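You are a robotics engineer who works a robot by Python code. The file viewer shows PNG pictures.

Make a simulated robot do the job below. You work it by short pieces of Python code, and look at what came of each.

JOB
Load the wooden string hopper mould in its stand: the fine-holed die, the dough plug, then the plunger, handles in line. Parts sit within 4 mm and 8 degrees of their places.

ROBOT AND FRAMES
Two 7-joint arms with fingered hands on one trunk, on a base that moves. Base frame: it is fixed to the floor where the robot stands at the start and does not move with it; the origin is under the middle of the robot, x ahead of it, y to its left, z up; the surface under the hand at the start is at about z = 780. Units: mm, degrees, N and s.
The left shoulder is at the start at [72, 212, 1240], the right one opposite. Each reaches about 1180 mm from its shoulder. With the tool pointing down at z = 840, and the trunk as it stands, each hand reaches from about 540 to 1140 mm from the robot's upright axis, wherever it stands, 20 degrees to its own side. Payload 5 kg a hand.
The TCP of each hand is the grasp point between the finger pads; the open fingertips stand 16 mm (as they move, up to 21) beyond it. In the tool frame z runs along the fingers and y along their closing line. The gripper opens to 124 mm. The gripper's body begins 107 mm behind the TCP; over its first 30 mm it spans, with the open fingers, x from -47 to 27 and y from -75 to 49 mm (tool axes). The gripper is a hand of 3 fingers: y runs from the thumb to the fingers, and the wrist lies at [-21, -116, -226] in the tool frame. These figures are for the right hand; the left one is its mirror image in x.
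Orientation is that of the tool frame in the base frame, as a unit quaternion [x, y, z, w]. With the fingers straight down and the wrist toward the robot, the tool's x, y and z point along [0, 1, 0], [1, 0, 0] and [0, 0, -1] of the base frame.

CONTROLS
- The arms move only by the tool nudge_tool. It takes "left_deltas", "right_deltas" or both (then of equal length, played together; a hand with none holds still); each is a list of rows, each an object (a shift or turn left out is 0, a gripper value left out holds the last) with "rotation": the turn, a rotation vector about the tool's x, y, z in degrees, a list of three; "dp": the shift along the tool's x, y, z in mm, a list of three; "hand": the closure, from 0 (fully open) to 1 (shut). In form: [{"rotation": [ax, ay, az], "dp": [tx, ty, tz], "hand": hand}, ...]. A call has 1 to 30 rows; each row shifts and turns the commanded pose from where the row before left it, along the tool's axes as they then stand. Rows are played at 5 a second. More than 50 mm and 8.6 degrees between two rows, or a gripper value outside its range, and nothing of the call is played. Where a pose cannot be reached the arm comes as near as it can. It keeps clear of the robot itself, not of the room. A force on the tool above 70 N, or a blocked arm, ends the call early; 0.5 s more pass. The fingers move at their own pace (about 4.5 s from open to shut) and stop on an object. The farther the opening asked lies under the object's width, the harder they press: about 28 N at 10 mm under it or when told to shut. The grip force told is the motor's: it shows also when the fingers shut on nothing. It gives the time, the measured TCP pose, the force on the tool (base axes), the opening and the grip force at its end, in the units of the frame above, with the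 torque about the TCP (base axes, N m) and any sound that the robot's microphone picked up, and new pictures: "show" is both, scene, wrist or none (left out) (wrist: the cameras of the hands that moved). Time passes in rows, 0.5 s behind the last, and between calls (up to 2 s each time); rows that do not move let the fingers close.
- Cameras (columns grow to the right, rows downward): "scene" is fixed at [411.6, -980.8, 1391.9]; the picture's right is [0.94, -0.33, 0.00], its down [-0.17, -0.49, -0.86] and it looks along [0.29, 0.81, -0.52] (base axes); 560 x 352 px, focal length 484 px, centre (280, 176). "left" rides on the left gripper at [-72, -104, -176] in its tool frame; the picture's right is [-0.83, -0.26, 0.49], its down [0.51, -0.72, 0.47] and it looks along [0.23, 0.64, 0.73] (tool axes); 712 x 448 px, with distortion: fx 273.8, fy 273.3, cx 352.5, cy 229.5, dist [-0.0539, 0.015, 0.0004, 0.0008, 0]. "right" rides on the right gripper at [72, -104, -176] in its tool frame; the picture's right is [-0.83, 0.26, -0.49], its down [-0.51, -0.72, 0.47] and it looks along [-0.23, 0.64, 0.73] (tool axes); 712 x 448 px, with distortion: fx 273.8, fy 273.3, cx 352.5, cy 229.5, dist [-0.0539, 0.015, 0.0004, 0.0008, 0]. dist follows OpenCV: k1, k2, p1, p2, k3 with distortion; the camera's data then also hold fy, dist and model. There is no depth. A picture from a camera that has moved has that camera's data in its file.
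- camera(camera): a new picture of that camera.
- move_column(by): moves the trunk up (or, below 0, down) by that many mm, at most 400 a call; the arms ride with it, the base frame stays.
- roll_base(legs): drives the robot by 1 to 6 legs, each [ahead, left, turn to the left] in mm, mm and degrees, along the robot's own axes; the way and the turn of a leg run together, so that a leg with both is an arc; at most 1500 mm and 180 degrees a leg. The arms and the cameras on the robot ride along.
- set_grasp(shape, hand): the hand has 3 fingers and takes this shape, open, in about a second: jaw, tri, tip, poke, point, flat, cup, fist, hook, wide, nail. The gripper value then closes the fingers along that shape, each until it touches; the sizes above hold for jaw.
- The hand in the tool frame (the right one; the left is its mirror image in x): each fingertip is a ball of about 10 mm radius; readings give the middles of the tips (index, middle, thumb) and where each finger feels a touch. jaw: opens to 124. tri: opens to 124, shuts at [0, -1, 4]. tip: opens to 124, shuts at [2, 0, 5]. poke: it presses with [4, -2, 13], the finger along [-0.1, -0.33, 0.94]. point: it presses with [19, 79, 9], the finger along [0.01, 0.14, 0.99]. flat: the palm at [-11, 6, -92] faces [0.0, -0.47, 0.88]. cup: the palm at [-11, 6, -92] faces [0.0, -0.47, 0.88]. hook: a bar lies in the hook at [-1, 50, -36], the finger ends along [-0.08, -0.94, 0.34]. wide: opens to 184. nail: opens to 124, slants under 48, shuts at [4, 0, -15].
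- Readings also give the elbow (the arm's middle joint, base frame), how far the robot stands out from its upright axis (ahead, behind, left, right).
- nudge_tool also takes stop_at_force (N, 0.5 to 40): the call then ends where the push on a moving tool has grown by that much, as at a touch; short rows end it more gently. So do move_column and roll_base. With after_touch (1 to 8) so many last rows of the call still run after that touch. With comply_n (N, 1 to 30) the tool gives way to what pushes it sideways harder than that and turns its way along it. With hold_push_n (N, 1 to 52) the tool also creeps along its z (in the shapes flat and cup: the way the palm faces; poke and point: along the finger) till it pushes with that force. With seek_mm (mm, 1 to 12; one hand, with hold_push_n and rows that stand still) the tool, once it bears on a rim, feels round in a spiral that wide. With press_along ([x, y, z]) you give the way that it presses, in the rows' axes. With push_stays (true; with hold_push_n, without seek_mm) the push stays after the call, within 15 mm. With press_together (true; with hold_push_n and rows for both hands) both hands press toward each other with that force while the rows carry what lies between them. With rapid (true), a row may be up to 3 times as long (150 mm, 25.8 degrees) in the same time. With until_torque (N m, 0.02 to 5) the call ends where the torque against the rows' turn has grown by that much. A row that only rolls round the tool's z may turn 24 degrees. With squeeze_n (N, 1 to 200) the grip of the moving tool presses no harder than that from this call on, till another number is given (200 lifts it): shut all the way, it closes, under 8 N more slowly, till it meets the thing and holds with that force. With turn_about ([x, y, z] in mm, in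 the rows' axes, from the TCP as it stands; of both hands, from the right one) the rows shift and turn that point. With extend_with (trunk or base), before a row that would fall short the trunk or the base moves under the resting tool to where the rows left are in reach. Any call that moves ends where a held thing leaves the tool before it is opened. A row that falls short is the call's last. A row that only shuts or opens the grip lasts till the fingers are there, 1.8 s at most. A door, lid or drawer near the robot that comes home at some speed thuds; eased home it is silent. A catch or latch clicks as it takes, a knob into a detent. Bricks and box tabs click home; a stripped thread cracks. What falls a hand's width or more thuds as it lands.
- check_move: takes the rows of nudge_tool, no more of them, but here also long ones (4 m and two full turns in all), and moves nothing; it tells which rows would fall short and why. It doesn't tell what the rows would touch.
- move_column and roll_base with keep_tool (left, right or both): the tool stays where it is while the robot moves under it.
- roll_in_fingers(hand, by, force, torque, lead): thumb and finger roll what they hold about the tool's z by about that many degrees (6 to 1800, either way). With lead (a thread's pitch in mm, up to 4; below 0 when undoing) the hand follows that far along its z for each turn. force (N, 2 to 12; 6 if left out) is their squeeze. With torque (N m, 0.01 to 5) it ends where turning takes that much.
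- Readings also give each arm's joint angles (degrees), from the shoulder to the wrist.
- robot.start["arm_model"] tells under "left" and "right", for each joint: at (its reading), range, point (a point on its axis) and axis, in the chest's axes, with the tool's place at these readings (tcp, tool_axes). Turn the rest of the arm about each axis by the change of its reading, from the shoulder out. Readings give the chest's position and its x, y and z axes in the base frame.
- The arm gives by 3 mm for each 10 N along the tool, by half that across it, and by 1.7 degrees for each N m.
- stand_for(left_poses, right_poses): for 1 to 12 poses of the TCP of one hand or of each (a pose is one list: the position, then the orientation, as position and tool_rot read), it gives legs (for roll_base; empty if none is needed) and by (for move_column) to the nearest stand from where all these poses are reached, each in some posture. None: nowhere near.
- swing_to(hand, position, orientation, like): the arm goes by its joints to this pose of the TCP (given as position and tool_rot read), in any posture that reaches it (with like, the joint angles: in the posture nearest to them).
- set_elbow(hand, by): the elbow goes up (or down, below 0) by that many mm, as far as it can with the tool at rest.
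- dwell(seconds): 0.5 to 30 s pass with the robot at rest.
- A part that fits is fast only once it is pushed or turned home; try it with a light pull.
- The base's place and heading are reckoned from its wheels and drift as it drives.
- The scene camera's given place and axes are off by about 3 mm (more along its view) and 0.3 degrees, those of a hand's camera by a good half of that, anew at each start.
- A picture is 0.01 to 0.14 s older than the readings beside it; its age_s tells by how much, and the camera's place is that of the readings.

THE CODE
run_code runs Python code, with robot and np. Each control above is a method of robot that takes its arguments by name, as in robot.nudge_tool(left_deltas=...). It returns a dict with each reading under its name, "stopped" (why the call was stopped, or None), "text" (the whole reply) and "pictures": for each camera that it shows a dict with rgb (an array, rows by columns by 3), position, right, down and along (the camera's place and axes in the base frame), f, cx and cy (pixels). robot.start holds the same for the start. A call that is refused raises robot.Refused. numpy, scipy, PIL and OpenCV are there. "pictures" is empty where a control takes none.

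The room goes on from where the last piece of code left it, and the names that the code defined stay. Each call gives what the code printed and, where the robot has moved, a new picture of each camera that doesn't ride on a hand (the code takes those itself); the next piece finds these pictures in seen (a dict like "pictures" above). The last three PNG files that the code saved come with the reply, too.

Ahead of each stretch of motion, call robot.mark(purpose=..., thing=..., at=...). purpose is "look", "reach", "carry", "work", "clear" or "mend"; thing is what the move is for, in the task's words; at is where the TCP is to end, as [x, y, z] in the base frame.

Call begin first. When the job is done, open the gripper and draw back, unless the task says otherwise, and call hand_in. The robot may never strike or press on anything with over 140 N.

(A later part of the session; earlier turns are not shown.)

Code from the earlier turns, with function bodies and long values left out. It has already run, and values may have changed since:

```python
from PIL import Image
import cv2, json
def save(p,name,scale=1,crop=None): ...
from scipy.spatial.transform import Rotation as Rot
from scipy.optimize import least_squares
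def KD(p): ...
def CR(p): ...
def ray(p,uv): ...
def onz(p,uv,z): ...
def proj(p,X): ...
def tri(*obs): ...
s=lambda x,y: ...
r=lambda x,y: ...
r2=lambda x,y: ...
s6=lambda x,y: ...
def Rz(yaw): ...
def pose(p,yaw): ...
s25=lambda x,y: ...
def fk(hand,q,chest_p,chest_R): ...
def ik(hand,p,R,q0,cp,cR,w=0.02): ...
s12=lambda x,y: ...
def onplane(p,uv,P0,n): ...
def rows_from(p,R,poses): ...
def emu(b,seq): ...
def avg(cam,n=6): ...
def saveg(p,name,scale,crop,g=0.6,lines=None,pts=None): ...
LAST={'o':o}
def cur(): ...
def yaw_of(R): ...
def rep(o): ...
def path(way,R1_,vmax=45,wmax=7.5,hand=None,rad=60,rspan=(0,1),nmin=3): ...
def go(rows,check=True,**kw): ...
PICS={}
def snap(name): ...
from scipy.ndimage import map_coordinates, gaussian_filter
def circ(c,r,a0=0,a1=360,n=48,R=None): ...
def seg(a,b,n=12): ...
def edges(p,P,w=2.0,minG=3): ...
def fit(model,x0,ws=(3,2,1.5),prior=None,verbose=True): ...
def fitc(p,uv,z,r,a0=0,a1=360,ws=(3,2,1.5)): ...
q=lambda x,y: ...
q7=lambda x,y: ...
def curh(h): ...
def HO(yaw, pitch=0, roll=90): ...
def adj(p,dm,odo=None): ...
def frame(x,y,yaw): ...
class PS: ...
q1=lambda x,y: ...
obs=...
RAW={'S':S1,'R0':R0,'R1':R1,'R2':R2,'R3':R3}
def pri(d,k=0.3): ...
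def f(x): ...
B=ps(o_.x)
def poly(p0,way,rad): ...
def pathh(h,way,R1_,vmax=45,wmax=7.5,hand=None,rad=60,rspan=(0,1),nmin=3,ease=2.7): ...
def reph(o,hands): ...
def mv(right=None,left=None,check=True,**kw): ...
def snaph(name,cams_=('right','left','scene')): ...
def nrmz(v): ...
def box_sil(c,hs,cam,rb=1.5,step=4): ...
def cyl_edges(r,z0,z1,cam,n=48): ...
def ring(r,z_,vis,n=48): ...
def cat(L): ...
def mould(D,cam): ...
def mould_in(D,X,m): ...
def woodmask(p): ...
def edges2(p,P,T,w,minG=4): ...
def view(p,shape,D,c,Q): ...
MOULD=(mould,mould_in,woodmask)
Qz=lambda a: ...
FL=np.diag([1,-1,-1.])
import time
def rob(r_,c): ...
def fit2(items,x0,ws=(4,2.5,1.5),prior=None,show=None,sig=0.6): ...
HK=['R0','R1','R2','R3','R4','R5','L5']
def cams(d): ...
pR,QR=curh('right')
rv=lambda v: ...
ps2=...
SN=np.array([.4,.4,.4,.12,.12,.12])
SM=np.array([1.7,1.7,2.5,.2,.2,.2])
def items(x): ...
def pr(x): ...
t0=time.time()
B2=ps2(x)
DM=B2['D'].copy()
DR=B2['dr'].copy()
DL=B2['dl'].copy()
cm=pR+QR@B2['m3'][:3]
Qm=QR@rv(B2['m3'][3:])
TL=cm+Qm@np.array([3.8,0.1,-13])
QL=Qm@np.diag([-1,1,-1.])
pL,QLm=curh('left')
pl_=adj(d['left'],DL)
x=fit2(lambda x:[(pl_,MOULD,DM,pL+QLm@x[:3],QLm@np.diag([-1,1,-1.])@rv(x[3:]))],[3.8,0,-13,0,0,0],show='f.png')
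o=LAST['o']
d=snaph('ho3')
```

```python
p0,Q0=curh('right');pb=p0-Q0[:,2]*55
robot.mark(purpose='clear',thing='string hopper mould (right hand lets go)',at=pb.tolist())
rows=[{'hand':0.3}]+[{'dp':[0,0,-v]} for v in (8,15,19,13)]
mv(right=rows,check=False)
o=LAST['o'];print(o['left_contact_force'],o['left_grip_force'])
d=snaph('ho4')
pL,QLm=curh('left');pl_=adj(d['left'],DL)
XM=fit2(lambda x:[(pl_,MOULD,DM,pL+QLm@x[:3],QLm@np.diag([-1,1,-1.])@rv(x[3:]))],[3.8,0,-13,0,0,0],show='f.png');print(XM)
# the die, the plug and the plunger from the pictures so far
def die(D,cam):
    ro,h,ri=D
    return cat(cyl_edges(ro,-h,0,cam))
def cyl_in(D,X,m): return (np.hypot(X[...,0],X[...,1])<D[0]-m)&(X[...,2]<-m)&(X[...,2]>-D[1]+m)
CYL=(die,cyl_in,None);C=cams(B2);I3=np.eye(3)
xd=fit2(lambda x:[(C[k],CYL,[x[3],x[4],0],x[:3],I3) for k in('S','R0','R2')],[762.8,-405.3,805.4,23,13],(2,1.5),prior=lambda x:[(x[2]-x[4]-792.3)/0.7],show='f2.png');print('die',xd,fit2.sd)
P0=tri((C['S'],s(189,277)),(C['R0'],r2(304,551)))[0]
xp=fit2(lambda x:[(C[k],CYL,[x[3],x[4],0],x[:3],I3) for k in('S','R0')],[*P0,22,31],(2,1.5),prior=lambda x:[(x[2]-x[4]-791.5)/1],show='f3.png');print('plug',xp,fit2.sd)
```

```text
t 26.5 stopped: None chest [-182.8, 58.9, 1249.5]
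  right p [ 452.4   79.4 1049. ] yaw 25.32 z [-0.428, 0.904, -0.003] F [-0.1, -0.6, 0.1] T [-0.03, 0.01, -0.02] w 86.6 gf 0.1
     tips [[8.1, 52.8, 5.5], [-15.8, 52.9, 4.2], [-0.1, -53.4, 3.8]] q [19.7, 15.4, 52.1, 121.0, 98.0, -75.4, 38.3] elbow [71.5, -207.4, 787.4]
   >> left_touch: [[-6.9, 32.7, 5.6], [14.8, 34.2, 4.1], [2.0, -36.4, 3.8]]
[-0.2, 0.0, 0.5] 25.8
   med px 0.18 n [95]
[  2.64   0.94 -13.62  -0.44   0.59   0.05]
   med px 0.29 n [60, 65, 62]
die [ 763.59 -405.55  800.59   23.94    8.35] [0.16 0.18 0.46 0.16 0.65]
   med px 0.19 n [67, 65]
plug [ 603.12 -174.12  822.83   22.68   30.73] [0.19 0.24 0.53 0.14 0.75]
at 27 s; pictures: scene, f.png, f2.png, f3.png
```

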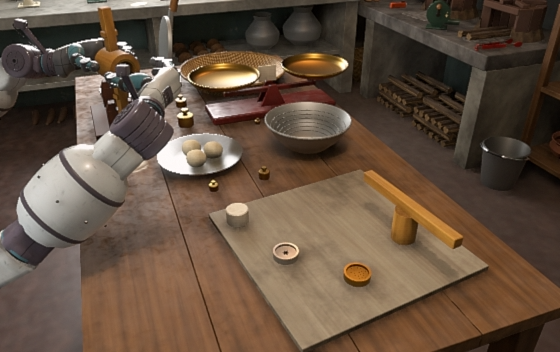

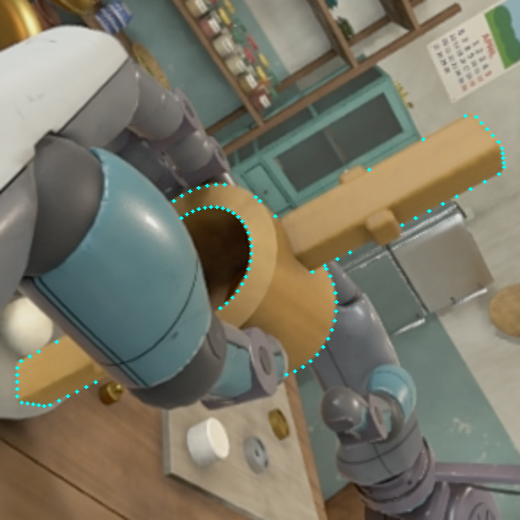

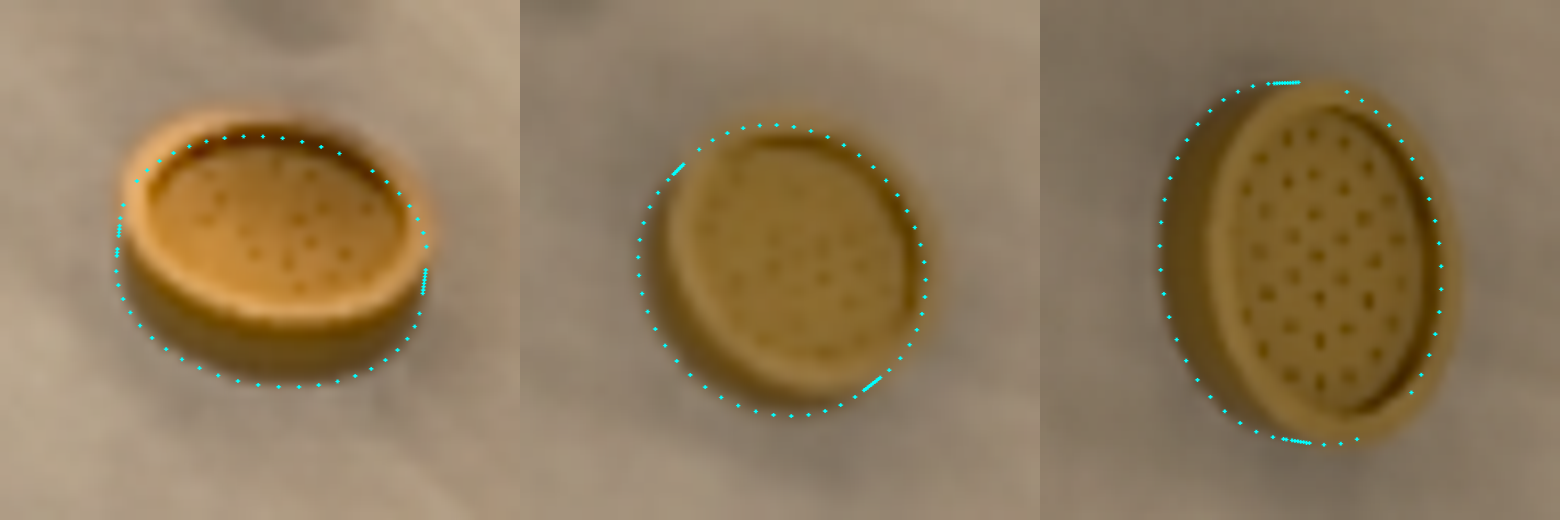

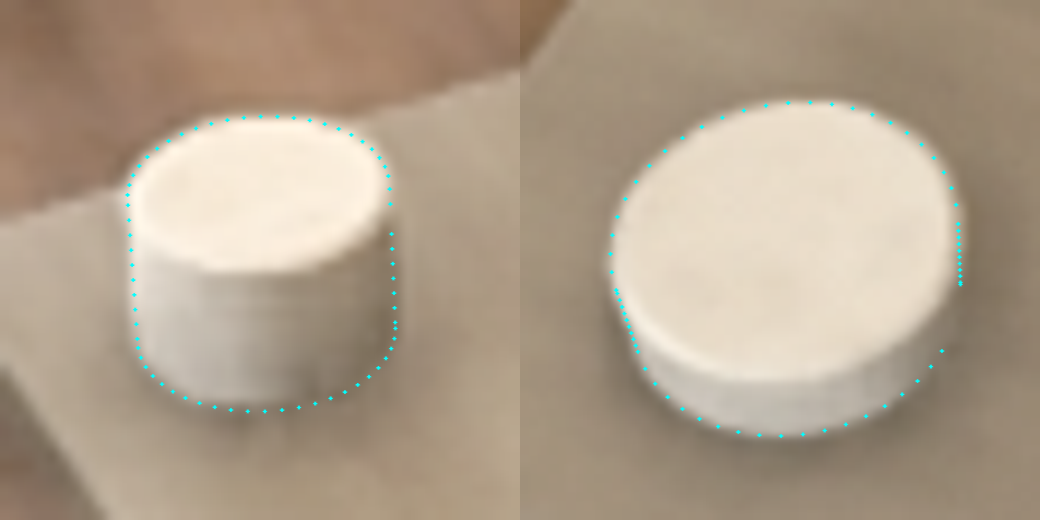

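```python
TS=np.array([400.3,432.5,945.])-Rz(3.6)@np.array([3.3,0.3,0])
ll=pathh('left',[[TS[0],TS[1],1040],TS],Rz(3.6),vmax=30,wmax=7.5,rad=70,rspan=(0,0.68),ease=3.7,nmin=22)
rr=pathh('right',[[763,-402,1030],[763,-402,880]],Rz(0),hand=0.47,rad=110,rspan=(0,0.62),ease=3.7,nmin=len(ll))
ll=pathh('left',[[TS[0],TS[1],1040],TS],Rz(3.6),vmax=30,wmax=7.5,rad=70,rspan=(0,0.68),ease=3.7,nmin=len(rr))
print(len(rr),len(ll))
robot.mark(purpose='carry',thing='string hopper mould',at=TS.tolist())
mv(rr,ll)
d=snaph('st1');save(d['right'],'r.png',2);save(d['left'],'l.png',2);save(d['scene'],'s.png',2.5)
```

```text
24 24
t 31.9 stopped: None chest [-182.9, 58.9, 1249.6]
  right p [ 762.  -403.5  877.6] yaw 0.00 z [-0.004, 0.001, -1.0] F [0.1, 0.9, 1.0] T [0.0, -0.03, 0.02] w 65.4 gf 0.1
     tips [[9.0, 41.4, 5.3], [-16.0, 42.4, 5.4], [0.2, -43.5, 3.3]] q [-2.3, 55.3, 59.0, 77.6, 51.6, -67.6, 4.9] elbow [211.5, -429.8, 1017.3]
  left p [402.8 427.1 944.7] yaw 3.56 z [0.0, -0.003, -1.0] F [1.2, -0.1, -0.1] T [-0.01, 0.02, 0.02] w 59.3 gf 26.3
     tips [[-9.4, 41.4, 5.1], [14.8, 40.7, 4.9], [0.5, -43.0, 4.3]] q [95.7, 18.1, -72.0, 98.6, 51.9, -71.6, 32.5] elbow [-112.5, 614.5, 1081.5]
   >> left_touch: [[-7.4, 32.7, 4.1], [13.5, 33.9, 5.3], [1.5, -35.7, 3.3]]
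at 32 s; pictures: scene, r.png, l.png, s.png
```

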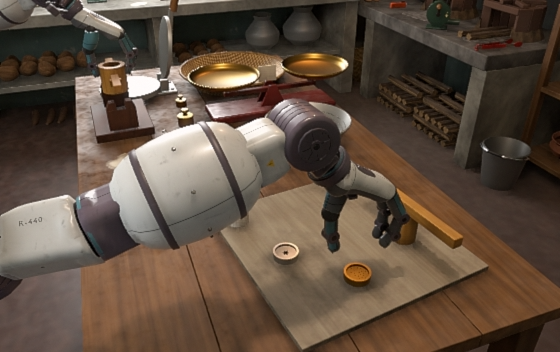

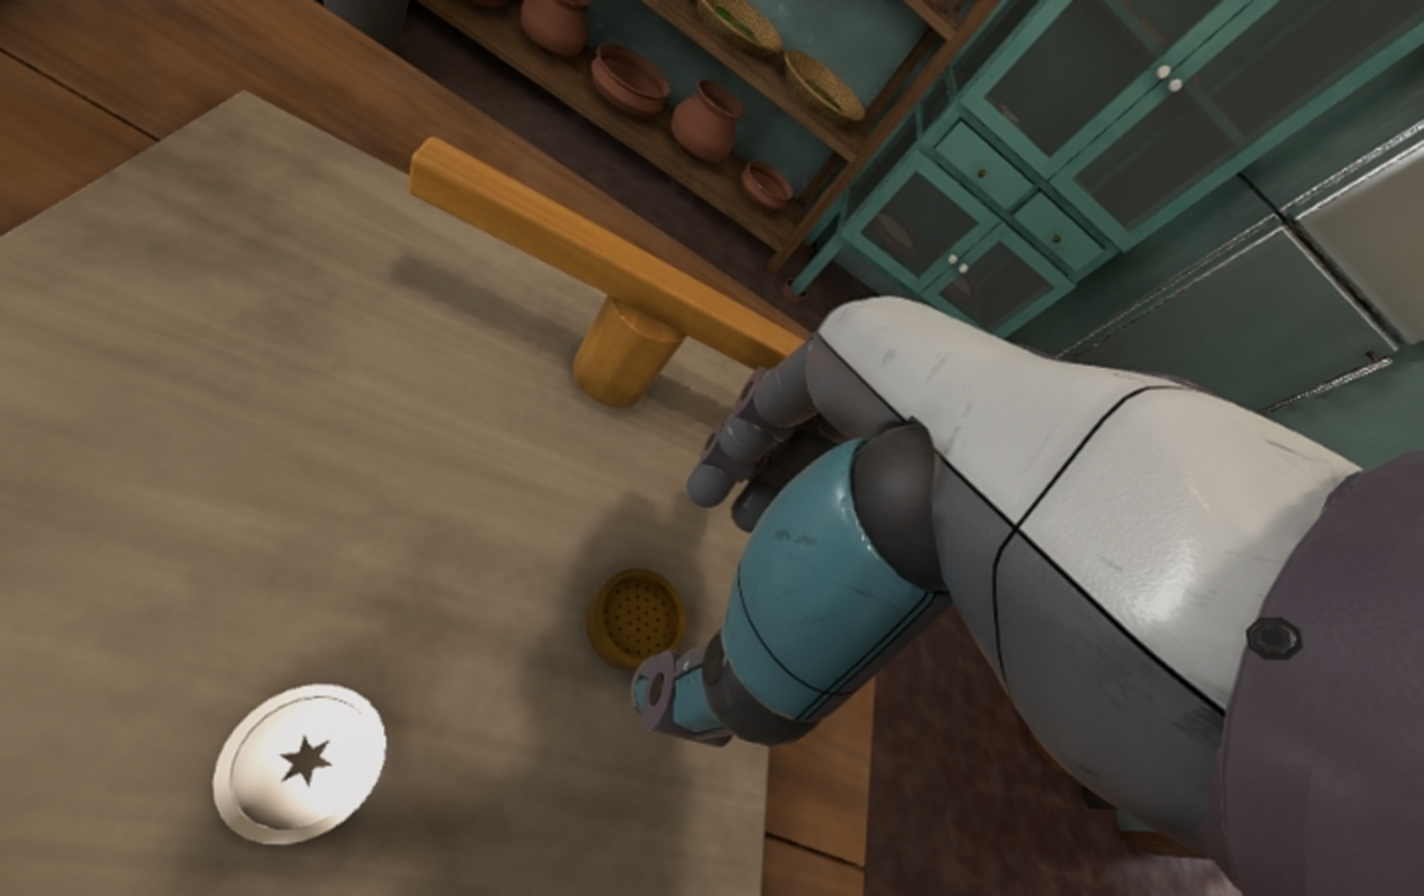

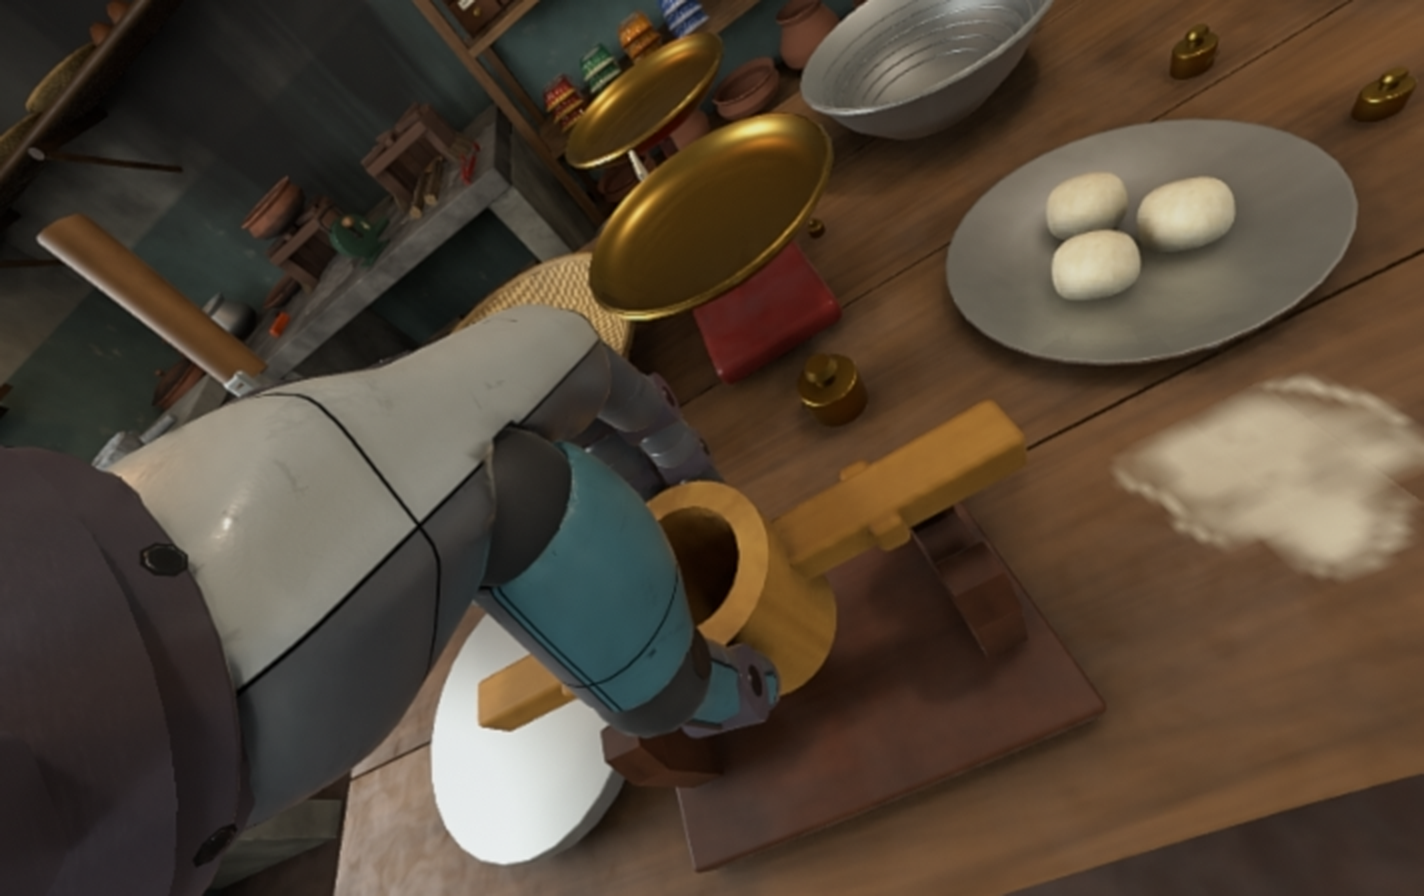

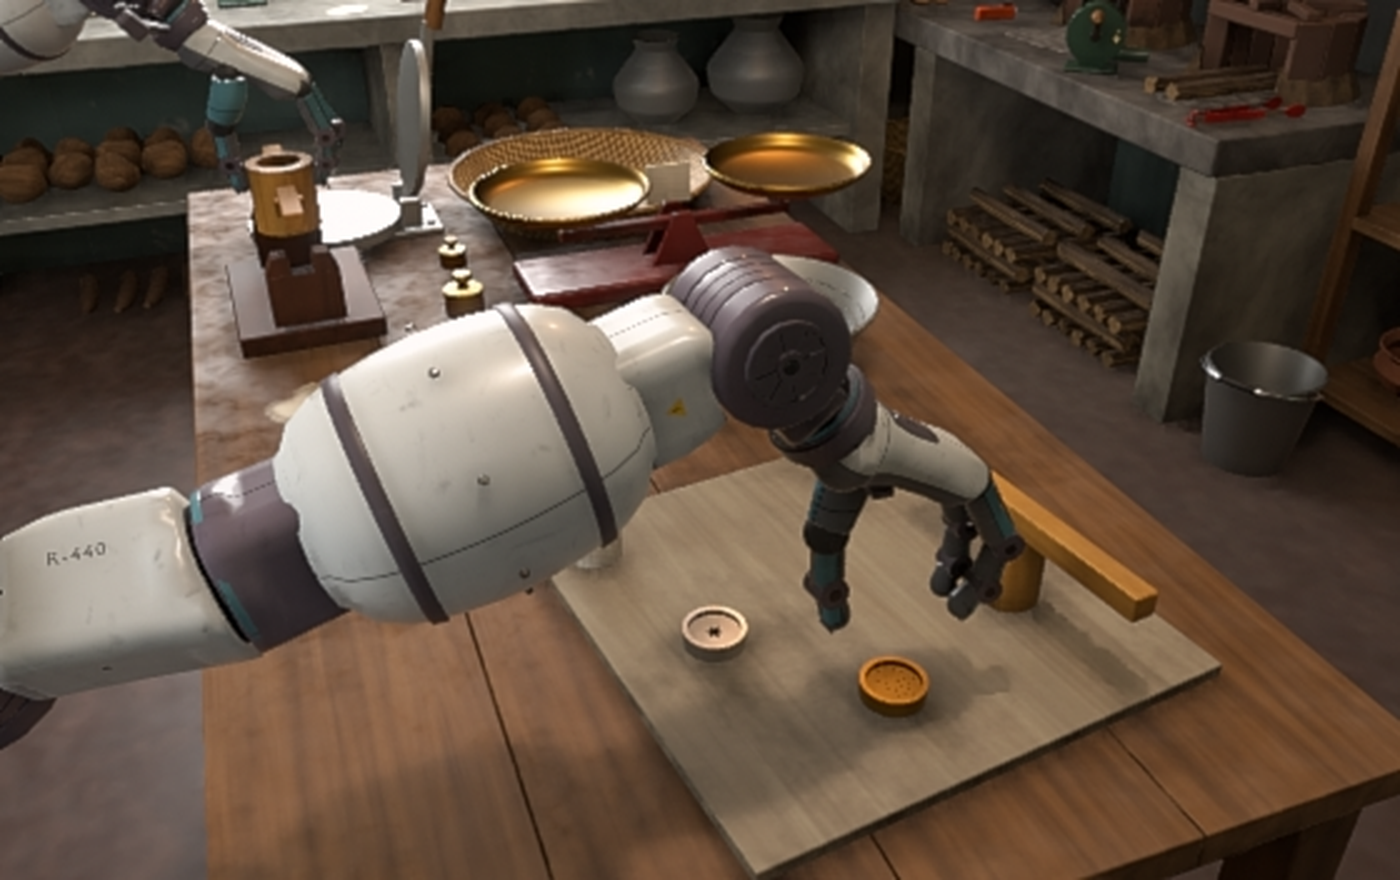

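```python
d=PICS['st1'];L6=adj(d['left'],DL)
# stand frame: origin on the base's top, y along the mould's handles
def stand(D,cam):
    bw,bl,uw,yi,yo,zn,zt,nw,tw=D;L=[]
    def add(a,b,n=8,vis=True):
        a=np.array(a,float);b=np.array(b,float);t=np.linspace(.12,.88,n)[:,None];L.append((a+(b-a)*t,np.tile(nrmz(b-a),(n,1)),np.full(n,vis)))
    for sg in(-1,1):
        add((sg*bw,-bl,0),(sg*bw,bl,0),20,sg*cam[0]<bw);add((-bw,sg*bl,0),(bw,sg*bl,0),20,sg*cam[1]<bl)
        prof=[(-uw,0),(-uw,zn),(-tw,zt),(-nw-1.5,zt),(-nw,zn),(nw,zn),(nw+1.5,zt),(tw,zt),(uw,zn),(uw,0)]
        for y in(yi,yo):
            for a,b in zip(prof,prof[1:]+prof[:1]): add((a[0],sg*y,a[1]),(b[0],sg*y,b[1]),6)
        for a in prof: add((a[0],sg*yi,a[1]),(a[0],sg*yo,a[1]),4)
    return cat(L)
def stand_in(D,X,m):
    bw,bl,uw,yi,yo,zn,zt,nw,tw=D;x,y,z=abs(X[...,0]),abs(X[...,1]),X[...,2]
    return (y>yi+m)&(y<yo-m)&(((x<uw-m)&(z<zn-m))|((z<zt-m)&(x>nw+1.5+m)&(x<uw-m)&(x<uw+(tw-uw)*(z-zn)/(zt-zn)-m)))
def standmask(p):
    hsv=cv2.cvtColor(p['rgb'],cv2.COLOR_RGB2HSV);m=((hsv[...,0]<12)|(hsv[...,0]>172))&(hsv[...,1]>50)
    return cv2.dilate(cv2.erode(m.astype(np.uint8),np.ones((3,3))),np.ones((5,5)))>0
STAND=(stand,stand_in,standmask)
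ps3=PS(c=[400.3,432.5,801.5],yaw=3.6,D=[79,115,39,79,101,59,83,12,31],n1=np.zeros(6),n2=np.zeros(6))
def items(x):
    e=ps3(x);return [(adj(p,n),STAND,e['D'],e['c'],Qz(e['yaw'])) for p,n in ((C['R1'],e['n1']),(L6,e['n2']))]
SX=np.array([1,1,1.5,.17,.17,.17])
xs=fit2(items,ps3.x,(3,2,1.2),prior=lambda x:np.r_[ps3(x)['n1']/SX,ps3(x)['n2']/SX],show='f.png');E3=ps3(xs);print(E3)
L6b=adj(L6,E3['n2']);pL,QLm=curh('left')
XM=fit2(lambda x:[(L6b,MOULD,DM,pL+QLm@x[:3],QLm@np.diag([-1,1,-1.])@rv(x[3:]))],[3.8,0,-13,0,0,0],show='f2.png');print(XM)
cm=pL+QLm@XM[:3];Qm=QLm@np.diag([-1,1,-1.])@rv(XM[3:]);print('mouth',cm,'handle mid',cm-Qm[:,2]*39,Rot.from_matrix(Qm).as_euler('ZYX',degrees=True))
saveg(L6b,'l.png',5,(290,180,570,448),0.5,lines=[np.array([[sx*a_,b_,c_] for a_,b_,c_ in[(65,-16,-19),(76,-16,-19),(76,16,-19),(65,16,-19),(65,-16,-19)]])@Qm.T+cm for sx in(1,)])
```

```text
med px 0.17 n [258, 123]
{'c': array([400.98, 429.75, 804.42]), 'yaw': np.float64(3.6516511191190784), 'D': array([ 77.8 , 113.04,  39.68,  79.82, 101.62,  59.9 ,  81.06,  11.75,
        29.82]), 'n1': array([-0.11,  0.69,  0.61, -0.09,  0.1 , -0.03]), 'n2': array([-0.69, -0.06, -0.65, -0.01, -0.05, -0.06])}
   med px 0.10 n [97]
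[  3.46  -1.64 -15.45  -0.32  -0.04  -0.06]
mouth [400.95 430.5  960.14] handle mid [400.73 430.35 921.14] [-86.5   -0.2   -0.33]
at 32 s; pictures: f.png, f2.png, l.png
```

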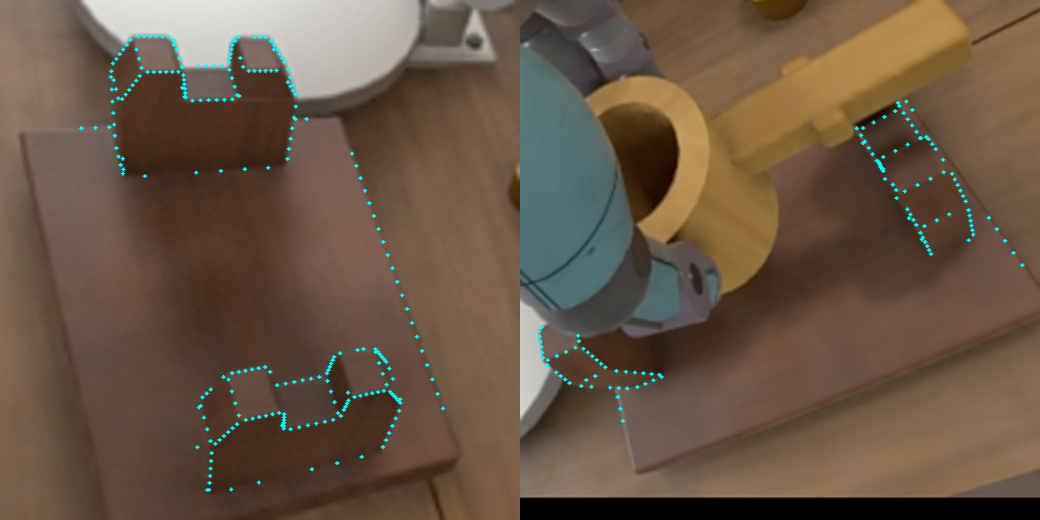

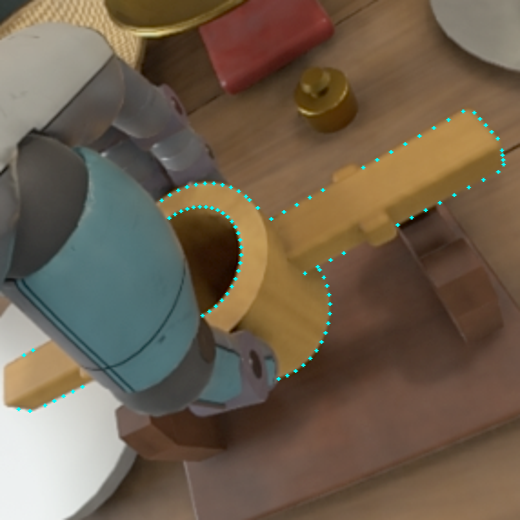

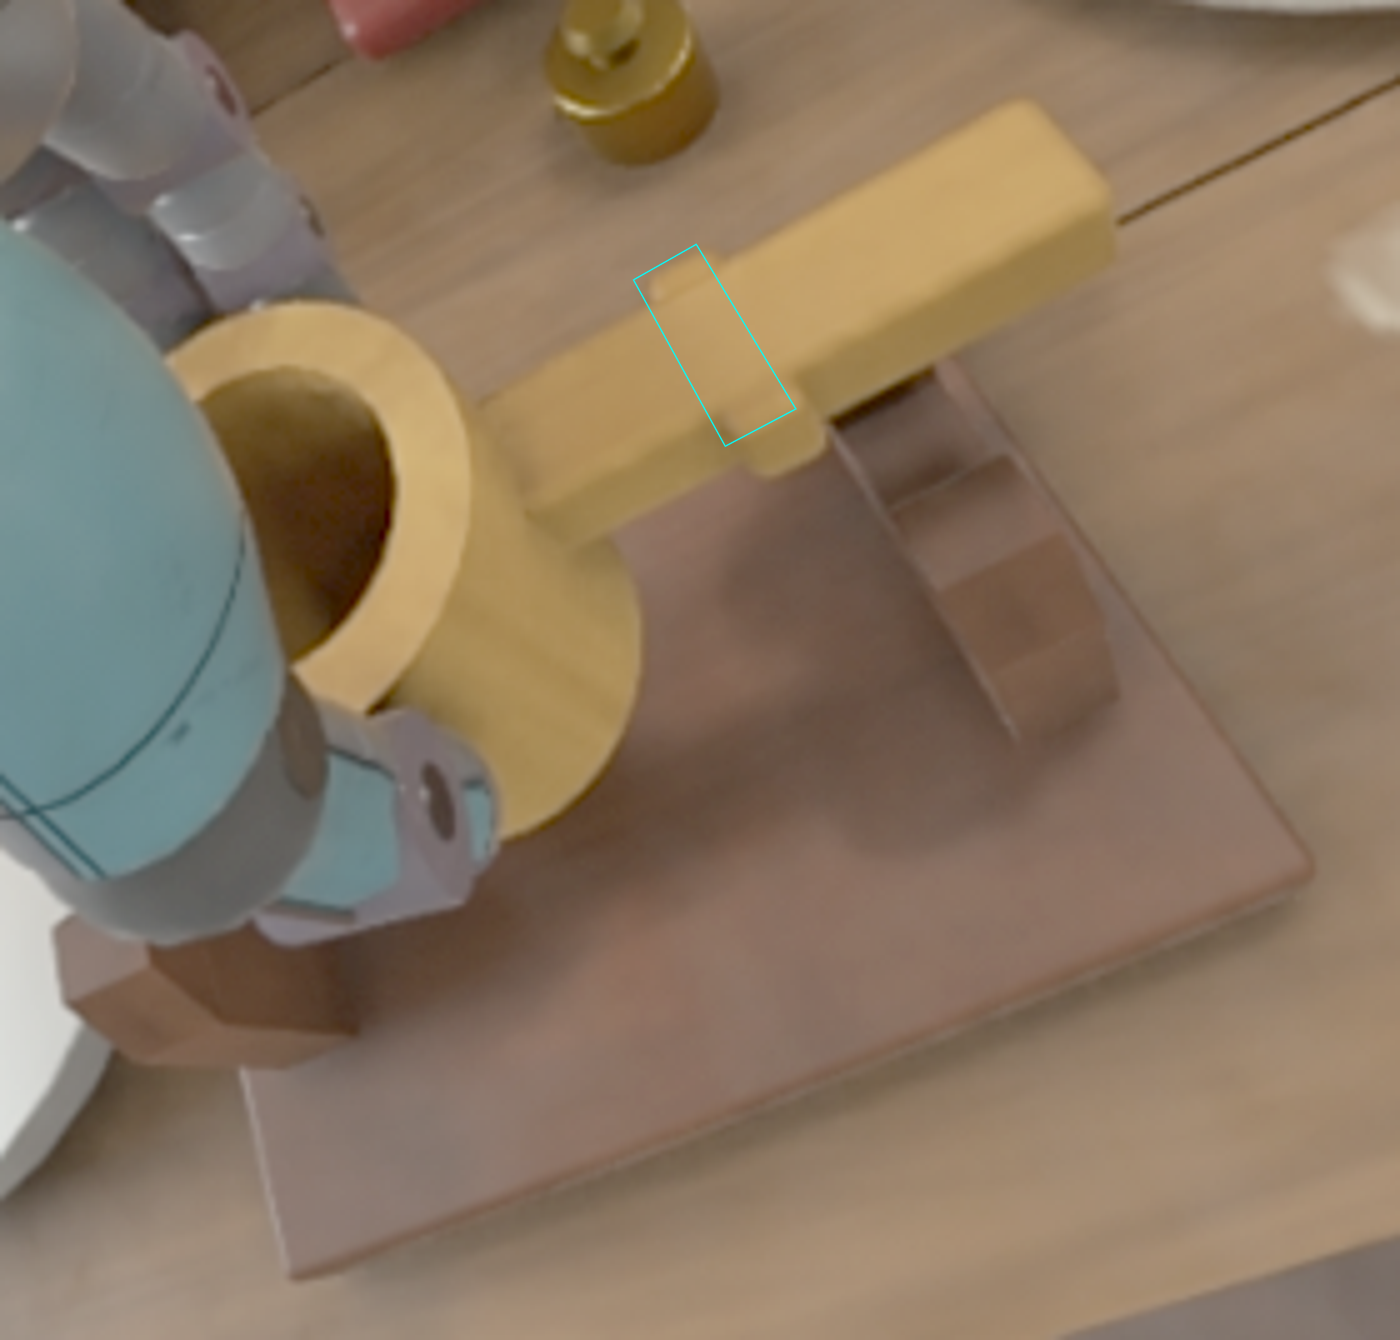

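```python
DS=E3['D'].copy()
def meas_ms(name):
    d=snaph(name,('left','scene'));Lp=adj(d['left'],DL+E3['n2']);pL,QLm=curh('left')
    xs=fit2(lambda x:[(Lp,STAND,DS,x[:3],Qz(x[3]))],[*E3['c'],E3['yaw']],(3,2,1.2),prior=lambda x:[(x[2]-E3['c'][2])/0.5],show='f.png')
    xm=fit2(lambda x:[(Lp,MOULD,DM,pL+QLm@x[:3],QLm@np.diag([-1,1,-1.])@rv(x[3:]))],XM,(3,2,1.2),show='f2.png')
    cm=pL+QLm@xm[:3];Qm=QLm@np.diag([-1,1,-1.])@rv(xm[3:])
    print('stand',xs,'in hand',xm,'mouth',cm,'handle mid',cm-Qm[:,2]*39.4,Rot.from_matrix(Qm).as_euler('ZYX',degrees=True));return xs,cm,Qm
robot.mark(purpose='carry',thing='string hopper mould',at=[403,426.5,888])
p0,Q0=curh('left')
mv(left=pathh('left',[p0+[0.25,-0.6,-31]],Qz(0.12)@Q0,vmax=12))
xs,cm,Qm=meas_ms('st2')
```

```text
t 33.1 stopped: None chest [-182.8, 59.0, 1249.5]
  left p [402.2 428.4 913.6] yaw 3.56 z [-0.001, -0.004, -1.0] F [-1.0, 0.4, 1.0] T [0.03, -0.04, 0.0] w 59.3 gf 25.7
     tips [[-9.4, 41.4, 5.1], [14.8, 40.7, 4.9], [0.5, -43.0, 4.3]] q [94.0, 18.5, -73.6, 98.1, 50.1, -69.3, 32.7] elbow [-117.6, 611.1, 1068.4]
   >> left_touch: [[-7.3, 33.8, 4.7], [13.4, 33.9, 4.1], [1.0, -36.9, 4.0]]
   med px 0.20 n [108]
   med px 0.11 n [97]
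stand [402.05 430.24 803.1    3.54] in hand [  2.73  -0.99 -12.72  -0.34   0.04  -0.1 ] mouth [401.05 431.12 926.31] handle mid [400.77 430.96 886.91] [-86.53  -0.2   -0.43]
at 33 s; pictures: scene, f.png, f2.png
```

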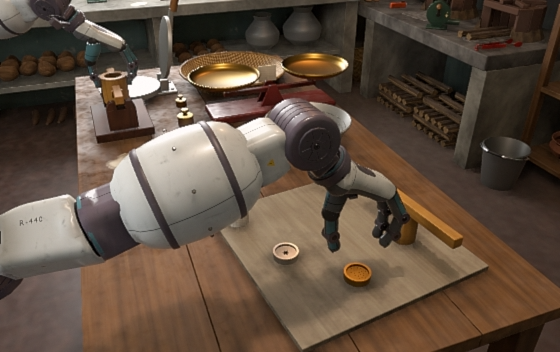

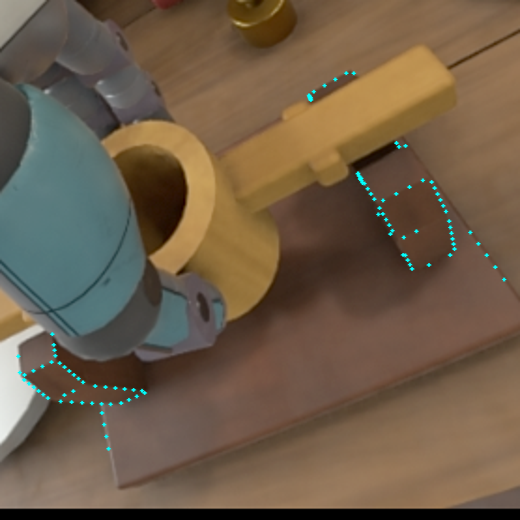

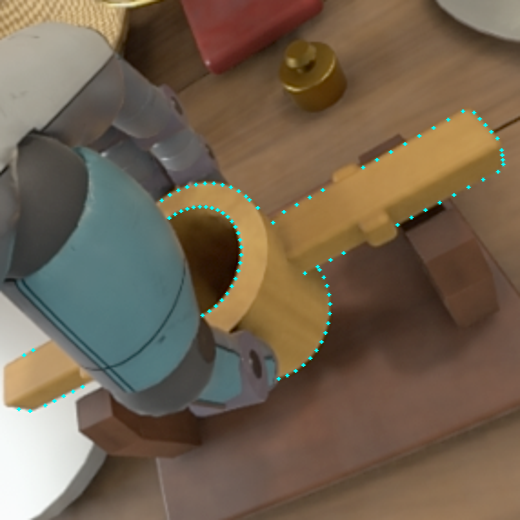

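```python
def wrows(h,steps,hand=None):
    Q=curh(h)[1];rows=[{'dp':[float(v) for v in Q.T@np.array(s_,float)]} for s_ in steps]
    if hand is not None: rows[0]['hand']=hand
    return rows
mv(left=wrows('left',[(0.9,-0.6,-1.5)]+[(0,0,-4)]*4+[(0,0,-2)]*6),stop_at_force=5)
xs,cm,Qm=meas_ms('st3');saveg(PICS['st3']['scene'],'s.png',9,(70,40,180,150),0.7)
```

```text
t 35.9 stopped: stopped in row 11 (left hand): the force on the tool changed by as much as was asked; the commanded pose now lies on the row's line, as far along as the tool got chest [-183.0, 58.8, 1249.5]
  left p [401.3 426.8 888.6] yaw 3.56 z [0.0, -0.003, -1.0] F [1.0, 0.4, 0.6] T [0.01, -0.01, 0.02] w 59.4 gf 26.4
     tips [[-9.4, 41.4, 5.1], [15.5, 40.0, 5.2], [-1.6, -42.7, 3.8]] q [92.3, 18.4, -74.1, 97.2, 48.5, -67.9, 32.3] elbow [-123.7, 609.4, 1055.7]
   >> left_touch: [[-6.7, 33.1, 5.4], [14.0, 34.2, 5.0], [1.2, -35.2, 4.0]]
   >> stopped in row 11 (left hand): the force on the tool changed by as much as was asked; the commanded pose now lies on the row's line, as far along as the tool got
   med px 0.21 n [132]
   med px 0.11 n [89]
stand [401.94 429.86 803.38   3.7 ] in hand [  3.76   0.22 -14.31  -0.25   0.13   0.09] mouth [401.28 430.6  902.9 ] handle mid [401.11 430.57 863.5 ] [-86.35  -0.03  -0.25]
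at 36 s; pictures: scene, f.png, f2.png, s.png
```

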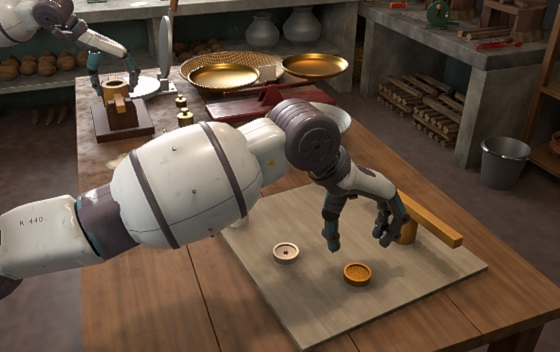

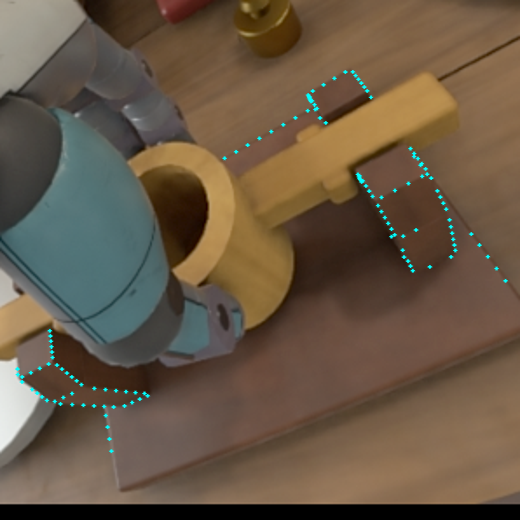

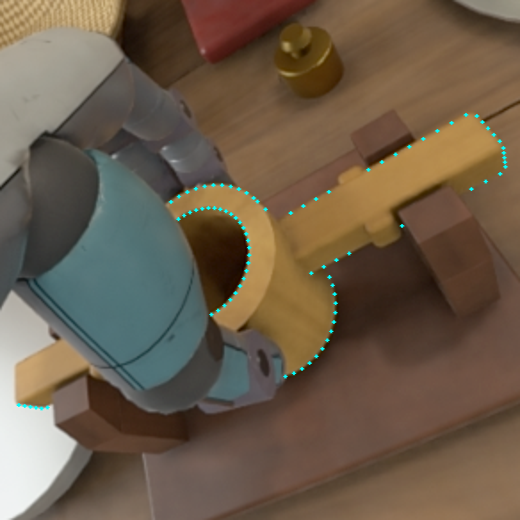

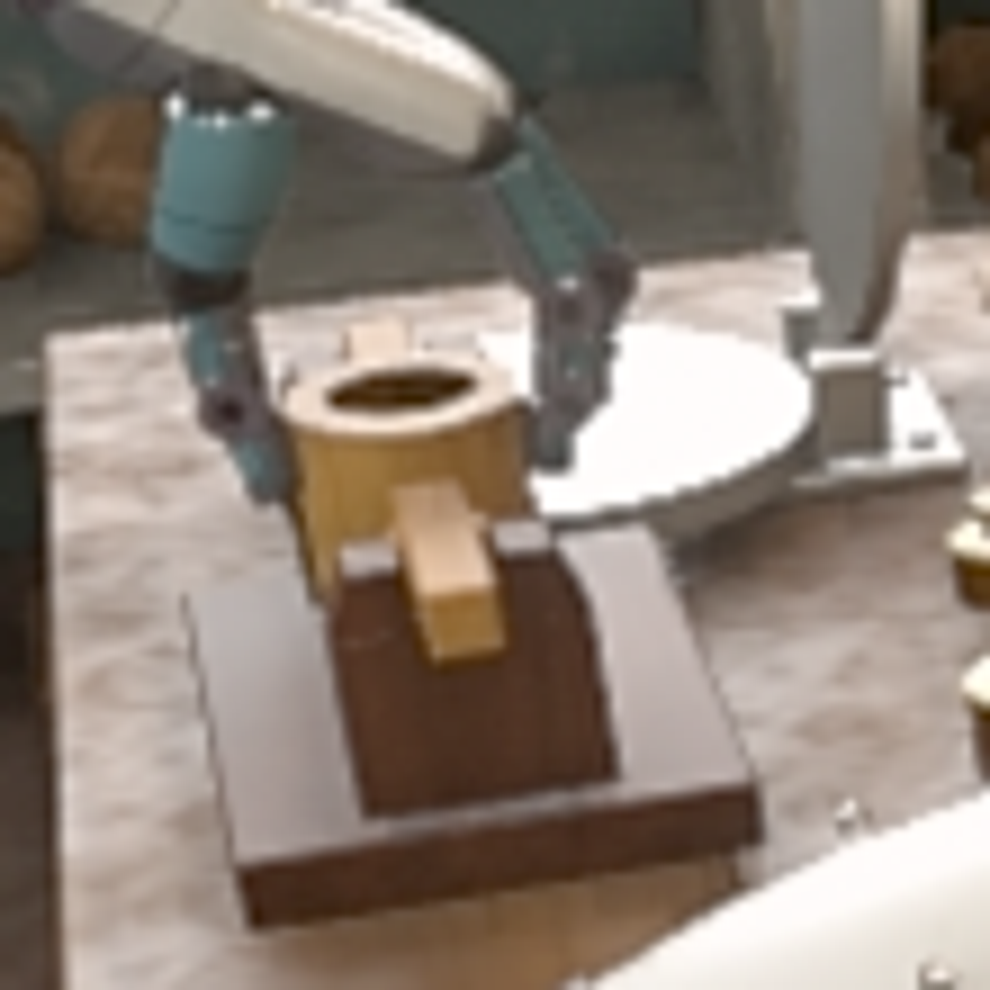

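```python
p0,Q0=curh('left');PK=[270,690,995]
rows=[{'hand':0.28}]+pathh('left',[p0+[0,0,100],PK],Rz(-25),vmax=40,rad=50,rspan=(0.2,1))
robot.mark(purpose='clear',thing='string hopper mould',at=PK)
mv(left=rows)
d=snaph('st4');save(d['left'],'l.png',2)
saveg(d['right'],'r.png',12,(280,270,360,350),0.55)
Lp=adj(d['left'],DL)
xm=fit2(lambda x:[(Lp,MOULD,DM,x[:3],Qz(93.6)@rv(x[3:]))],[401.3,430.6,902.9,0,0,0],(3,2,1.2),show='f.png');print(xm,fit2.sd)
```

```text
t 39.9 stopped: None chest [-183.4, 58.6, 1250.4]
  left p [271.6 690.6 997.5] yaw -24.91 z [0.005, -0.004, -1.0] F [0.4, 1.3, 0.0] T [-0.02, 0.01, -0.01] w 89.8 gf 0.1
     tips [[-8.3, 54.9, 5.7], [15.8, 54.0, 4.5], [0.6, -56.3, 3.8]] q [96.7, 35.8, -59.4, 82.9, 90.3, -73.3, -32.0] elbow [-246.6, 671.0, 1117.2]
   med px 0.10 n [158]
[396.62 430.99 904.6    0.    -0.08  -0.26] [0.52 0.42 0.55 0.3  0.19 0.18]
at 40 s; pictures: scene, l.png, r.png, f.png
```

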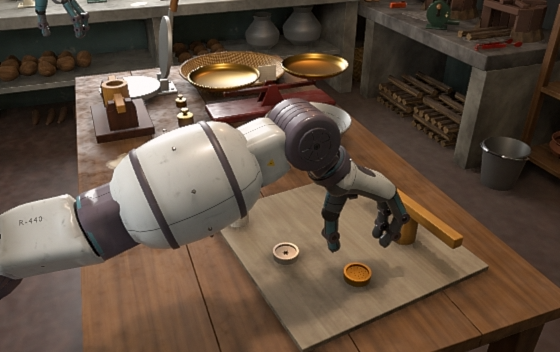

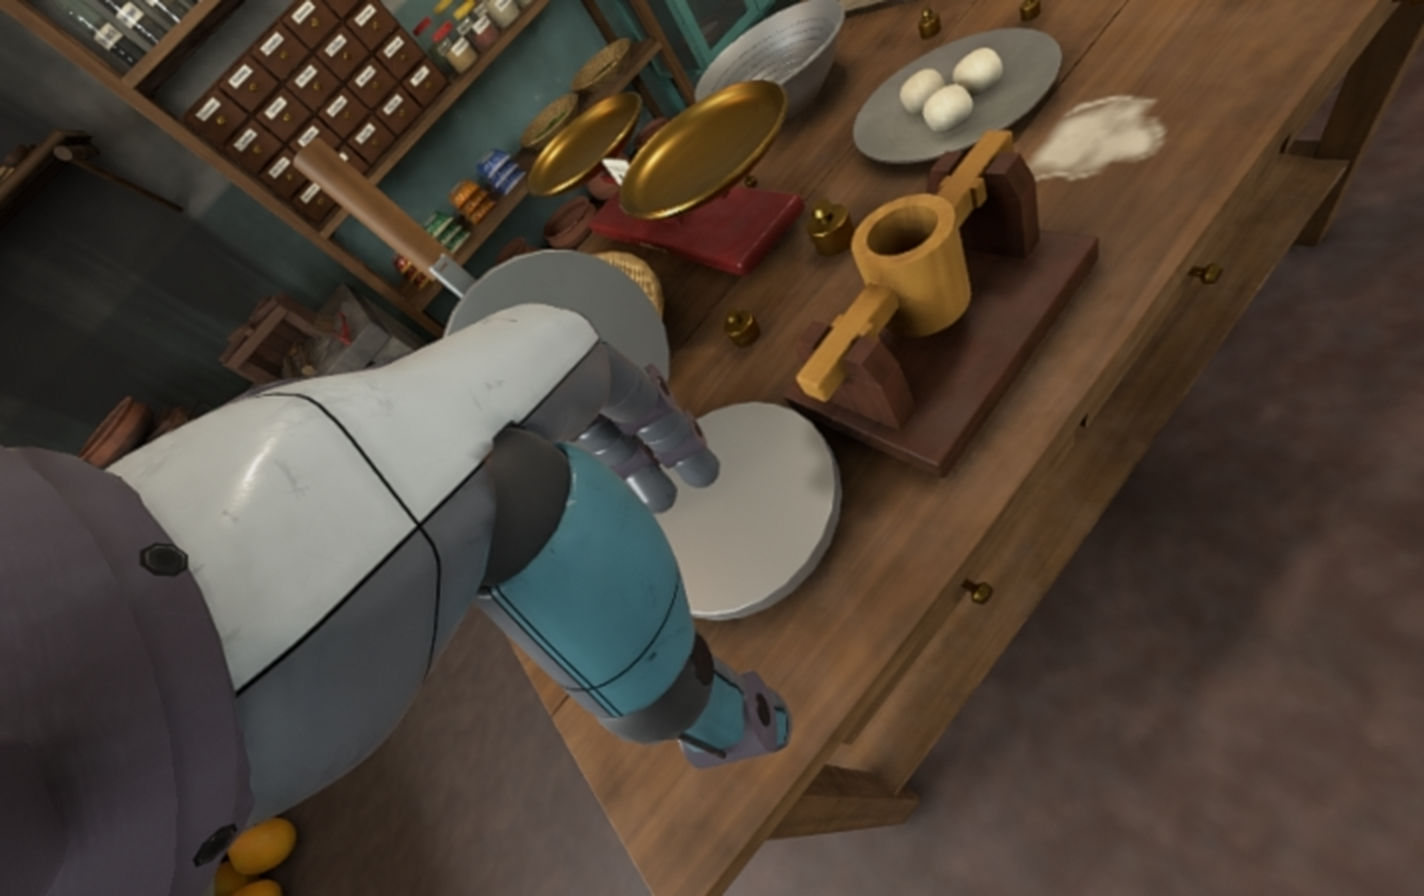

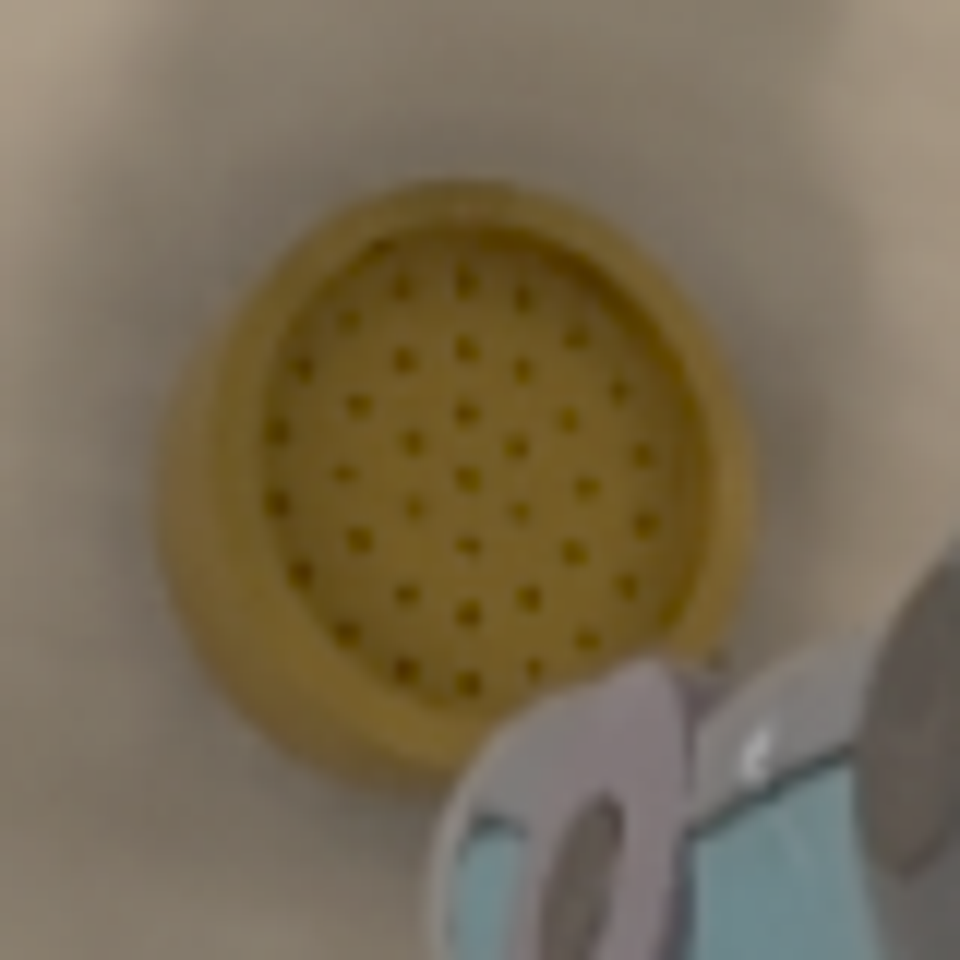

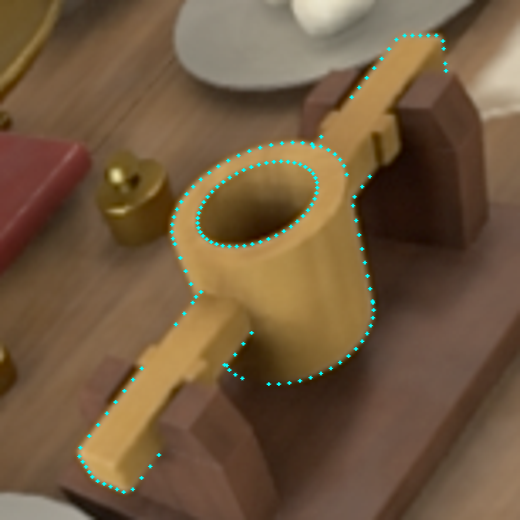

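```python
def blue(p):
    n=dict(p);b=gaussian_filter(p['rgb'][:,:,2].astype(float),0.6);n['sm']=np.dstack([b,b,b]);return n
R7=adj(PICS['st4']['right'],DR);R7a=adj(PICS['st1']['right'],DR)
print(PICS['st4']['right']['tcp'][0],PICS['st1']['right']['tcp'][0],R7['position'],R7a['position'])
for k in ('st1','st4'):
    p=PICS[k]['right'];print(p['tcp'][1].T@(p['position']-p['tcp'][0]),Rot.from_matrix(p['tcp'][1].T@CR(p)).as_rotvec(degrees=True))
for k in ('m_above','flip0','m_pre2'):
    p=PICS[k][0];print(p['tcp'][1].T@(p['position']-p['tcp'][0]),Rot.from_matrix(p['tcp'][1].T@CR(p)).as_rotvec(degrees=True))
PB=[blue(p) for p in (C['S'],C['R0'],C['R2'],R7)]
xd=fit2(lambda x:[(adj(p,np.r_[0,0,0,x[5+2*i:7+2*i],0]),CYL,[x[3],x[4],0],x[:3],I3) for i,p in enumerate(PB)],[762.8,-405.3,805.4,23.5,13]+[0]*8,(2,1.5),prior=lambda x:np.r_[(x[2]-x[4]-792)/1,x[5:]/0.12],show='f2.png');print('die',xd,fit2.sd)
for p in (R7,R7a):
    p=blue(p);print(fit2(lambda x:[(p,CYL,[xd[3],xd[4],0],np.r_[x,xd[2]],I3)],xd[:2],(2,1.5)))
# the star die has the same outside and sharper edges
P0=tri((C['S'],s(384,445)),(C['R0'],r(562,897)))[0]
PB=[C['S'],C['R0'],R7a]
xst=fit2(lambda x:[(adj(p,np.r_[0,0,0,x[5+2*i:7+2*i],0]),CYL,[x[3],x[4],0],x[:3],I3) for i,p in enumerate(PB)],[*P0,23.5,13]+[0]*6,(1.5,1.2),prior=lambda x:np.r_[(x[2]-x[4]-792)/1,x[5:]/0.12],show='f3.png');print('star',xst)
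```

```text
[ 762.  -403.4  877.7] [ 762.  -403.5  877.6] [ 658.77 -330.85 1053.32] [ 658.77 -330.95 1053.12]
[  73.45 -105.75 -175.85] [-31.87  48.82 144.12]
[  73.45 -105.75 -175.95] [-31.86  48.82 144.13]
[  71.93 -104.59 -176.7 ] [-31.93  48.64 144.26]
[  72.08 -105.31 -174.79] [-31.7   48.7  144.13]
[  74.23 -104.5  -176.15] [-31.81  48.88 144.06]
   med px 0.19 n [51, 66, 67, 52]
die [ 763.59 -405.84  805.45   24.19   13.09   -0.03   -0.02   -0.     -0.02
   -0.02    0.03    0.02   -0.04] [0.57 0.53 0.89 0.13 0.56 0.05 0.04 0.06 0.05 0.07 0.07 0.09 0.09]
   med px 0.18 n [52]
[ 763.56 -406.08]
   med px 0.14 n [50]
[ 764.18 -405.91]
   med px 0.13 n [59, 58, 35]
star [ 662.65 -310.89  801.66   24.64    8.76    0.02    0.01   -0.04   -0.1
    0.02    0.05]
at 40 s; pictures: f2.png, f3.png
```

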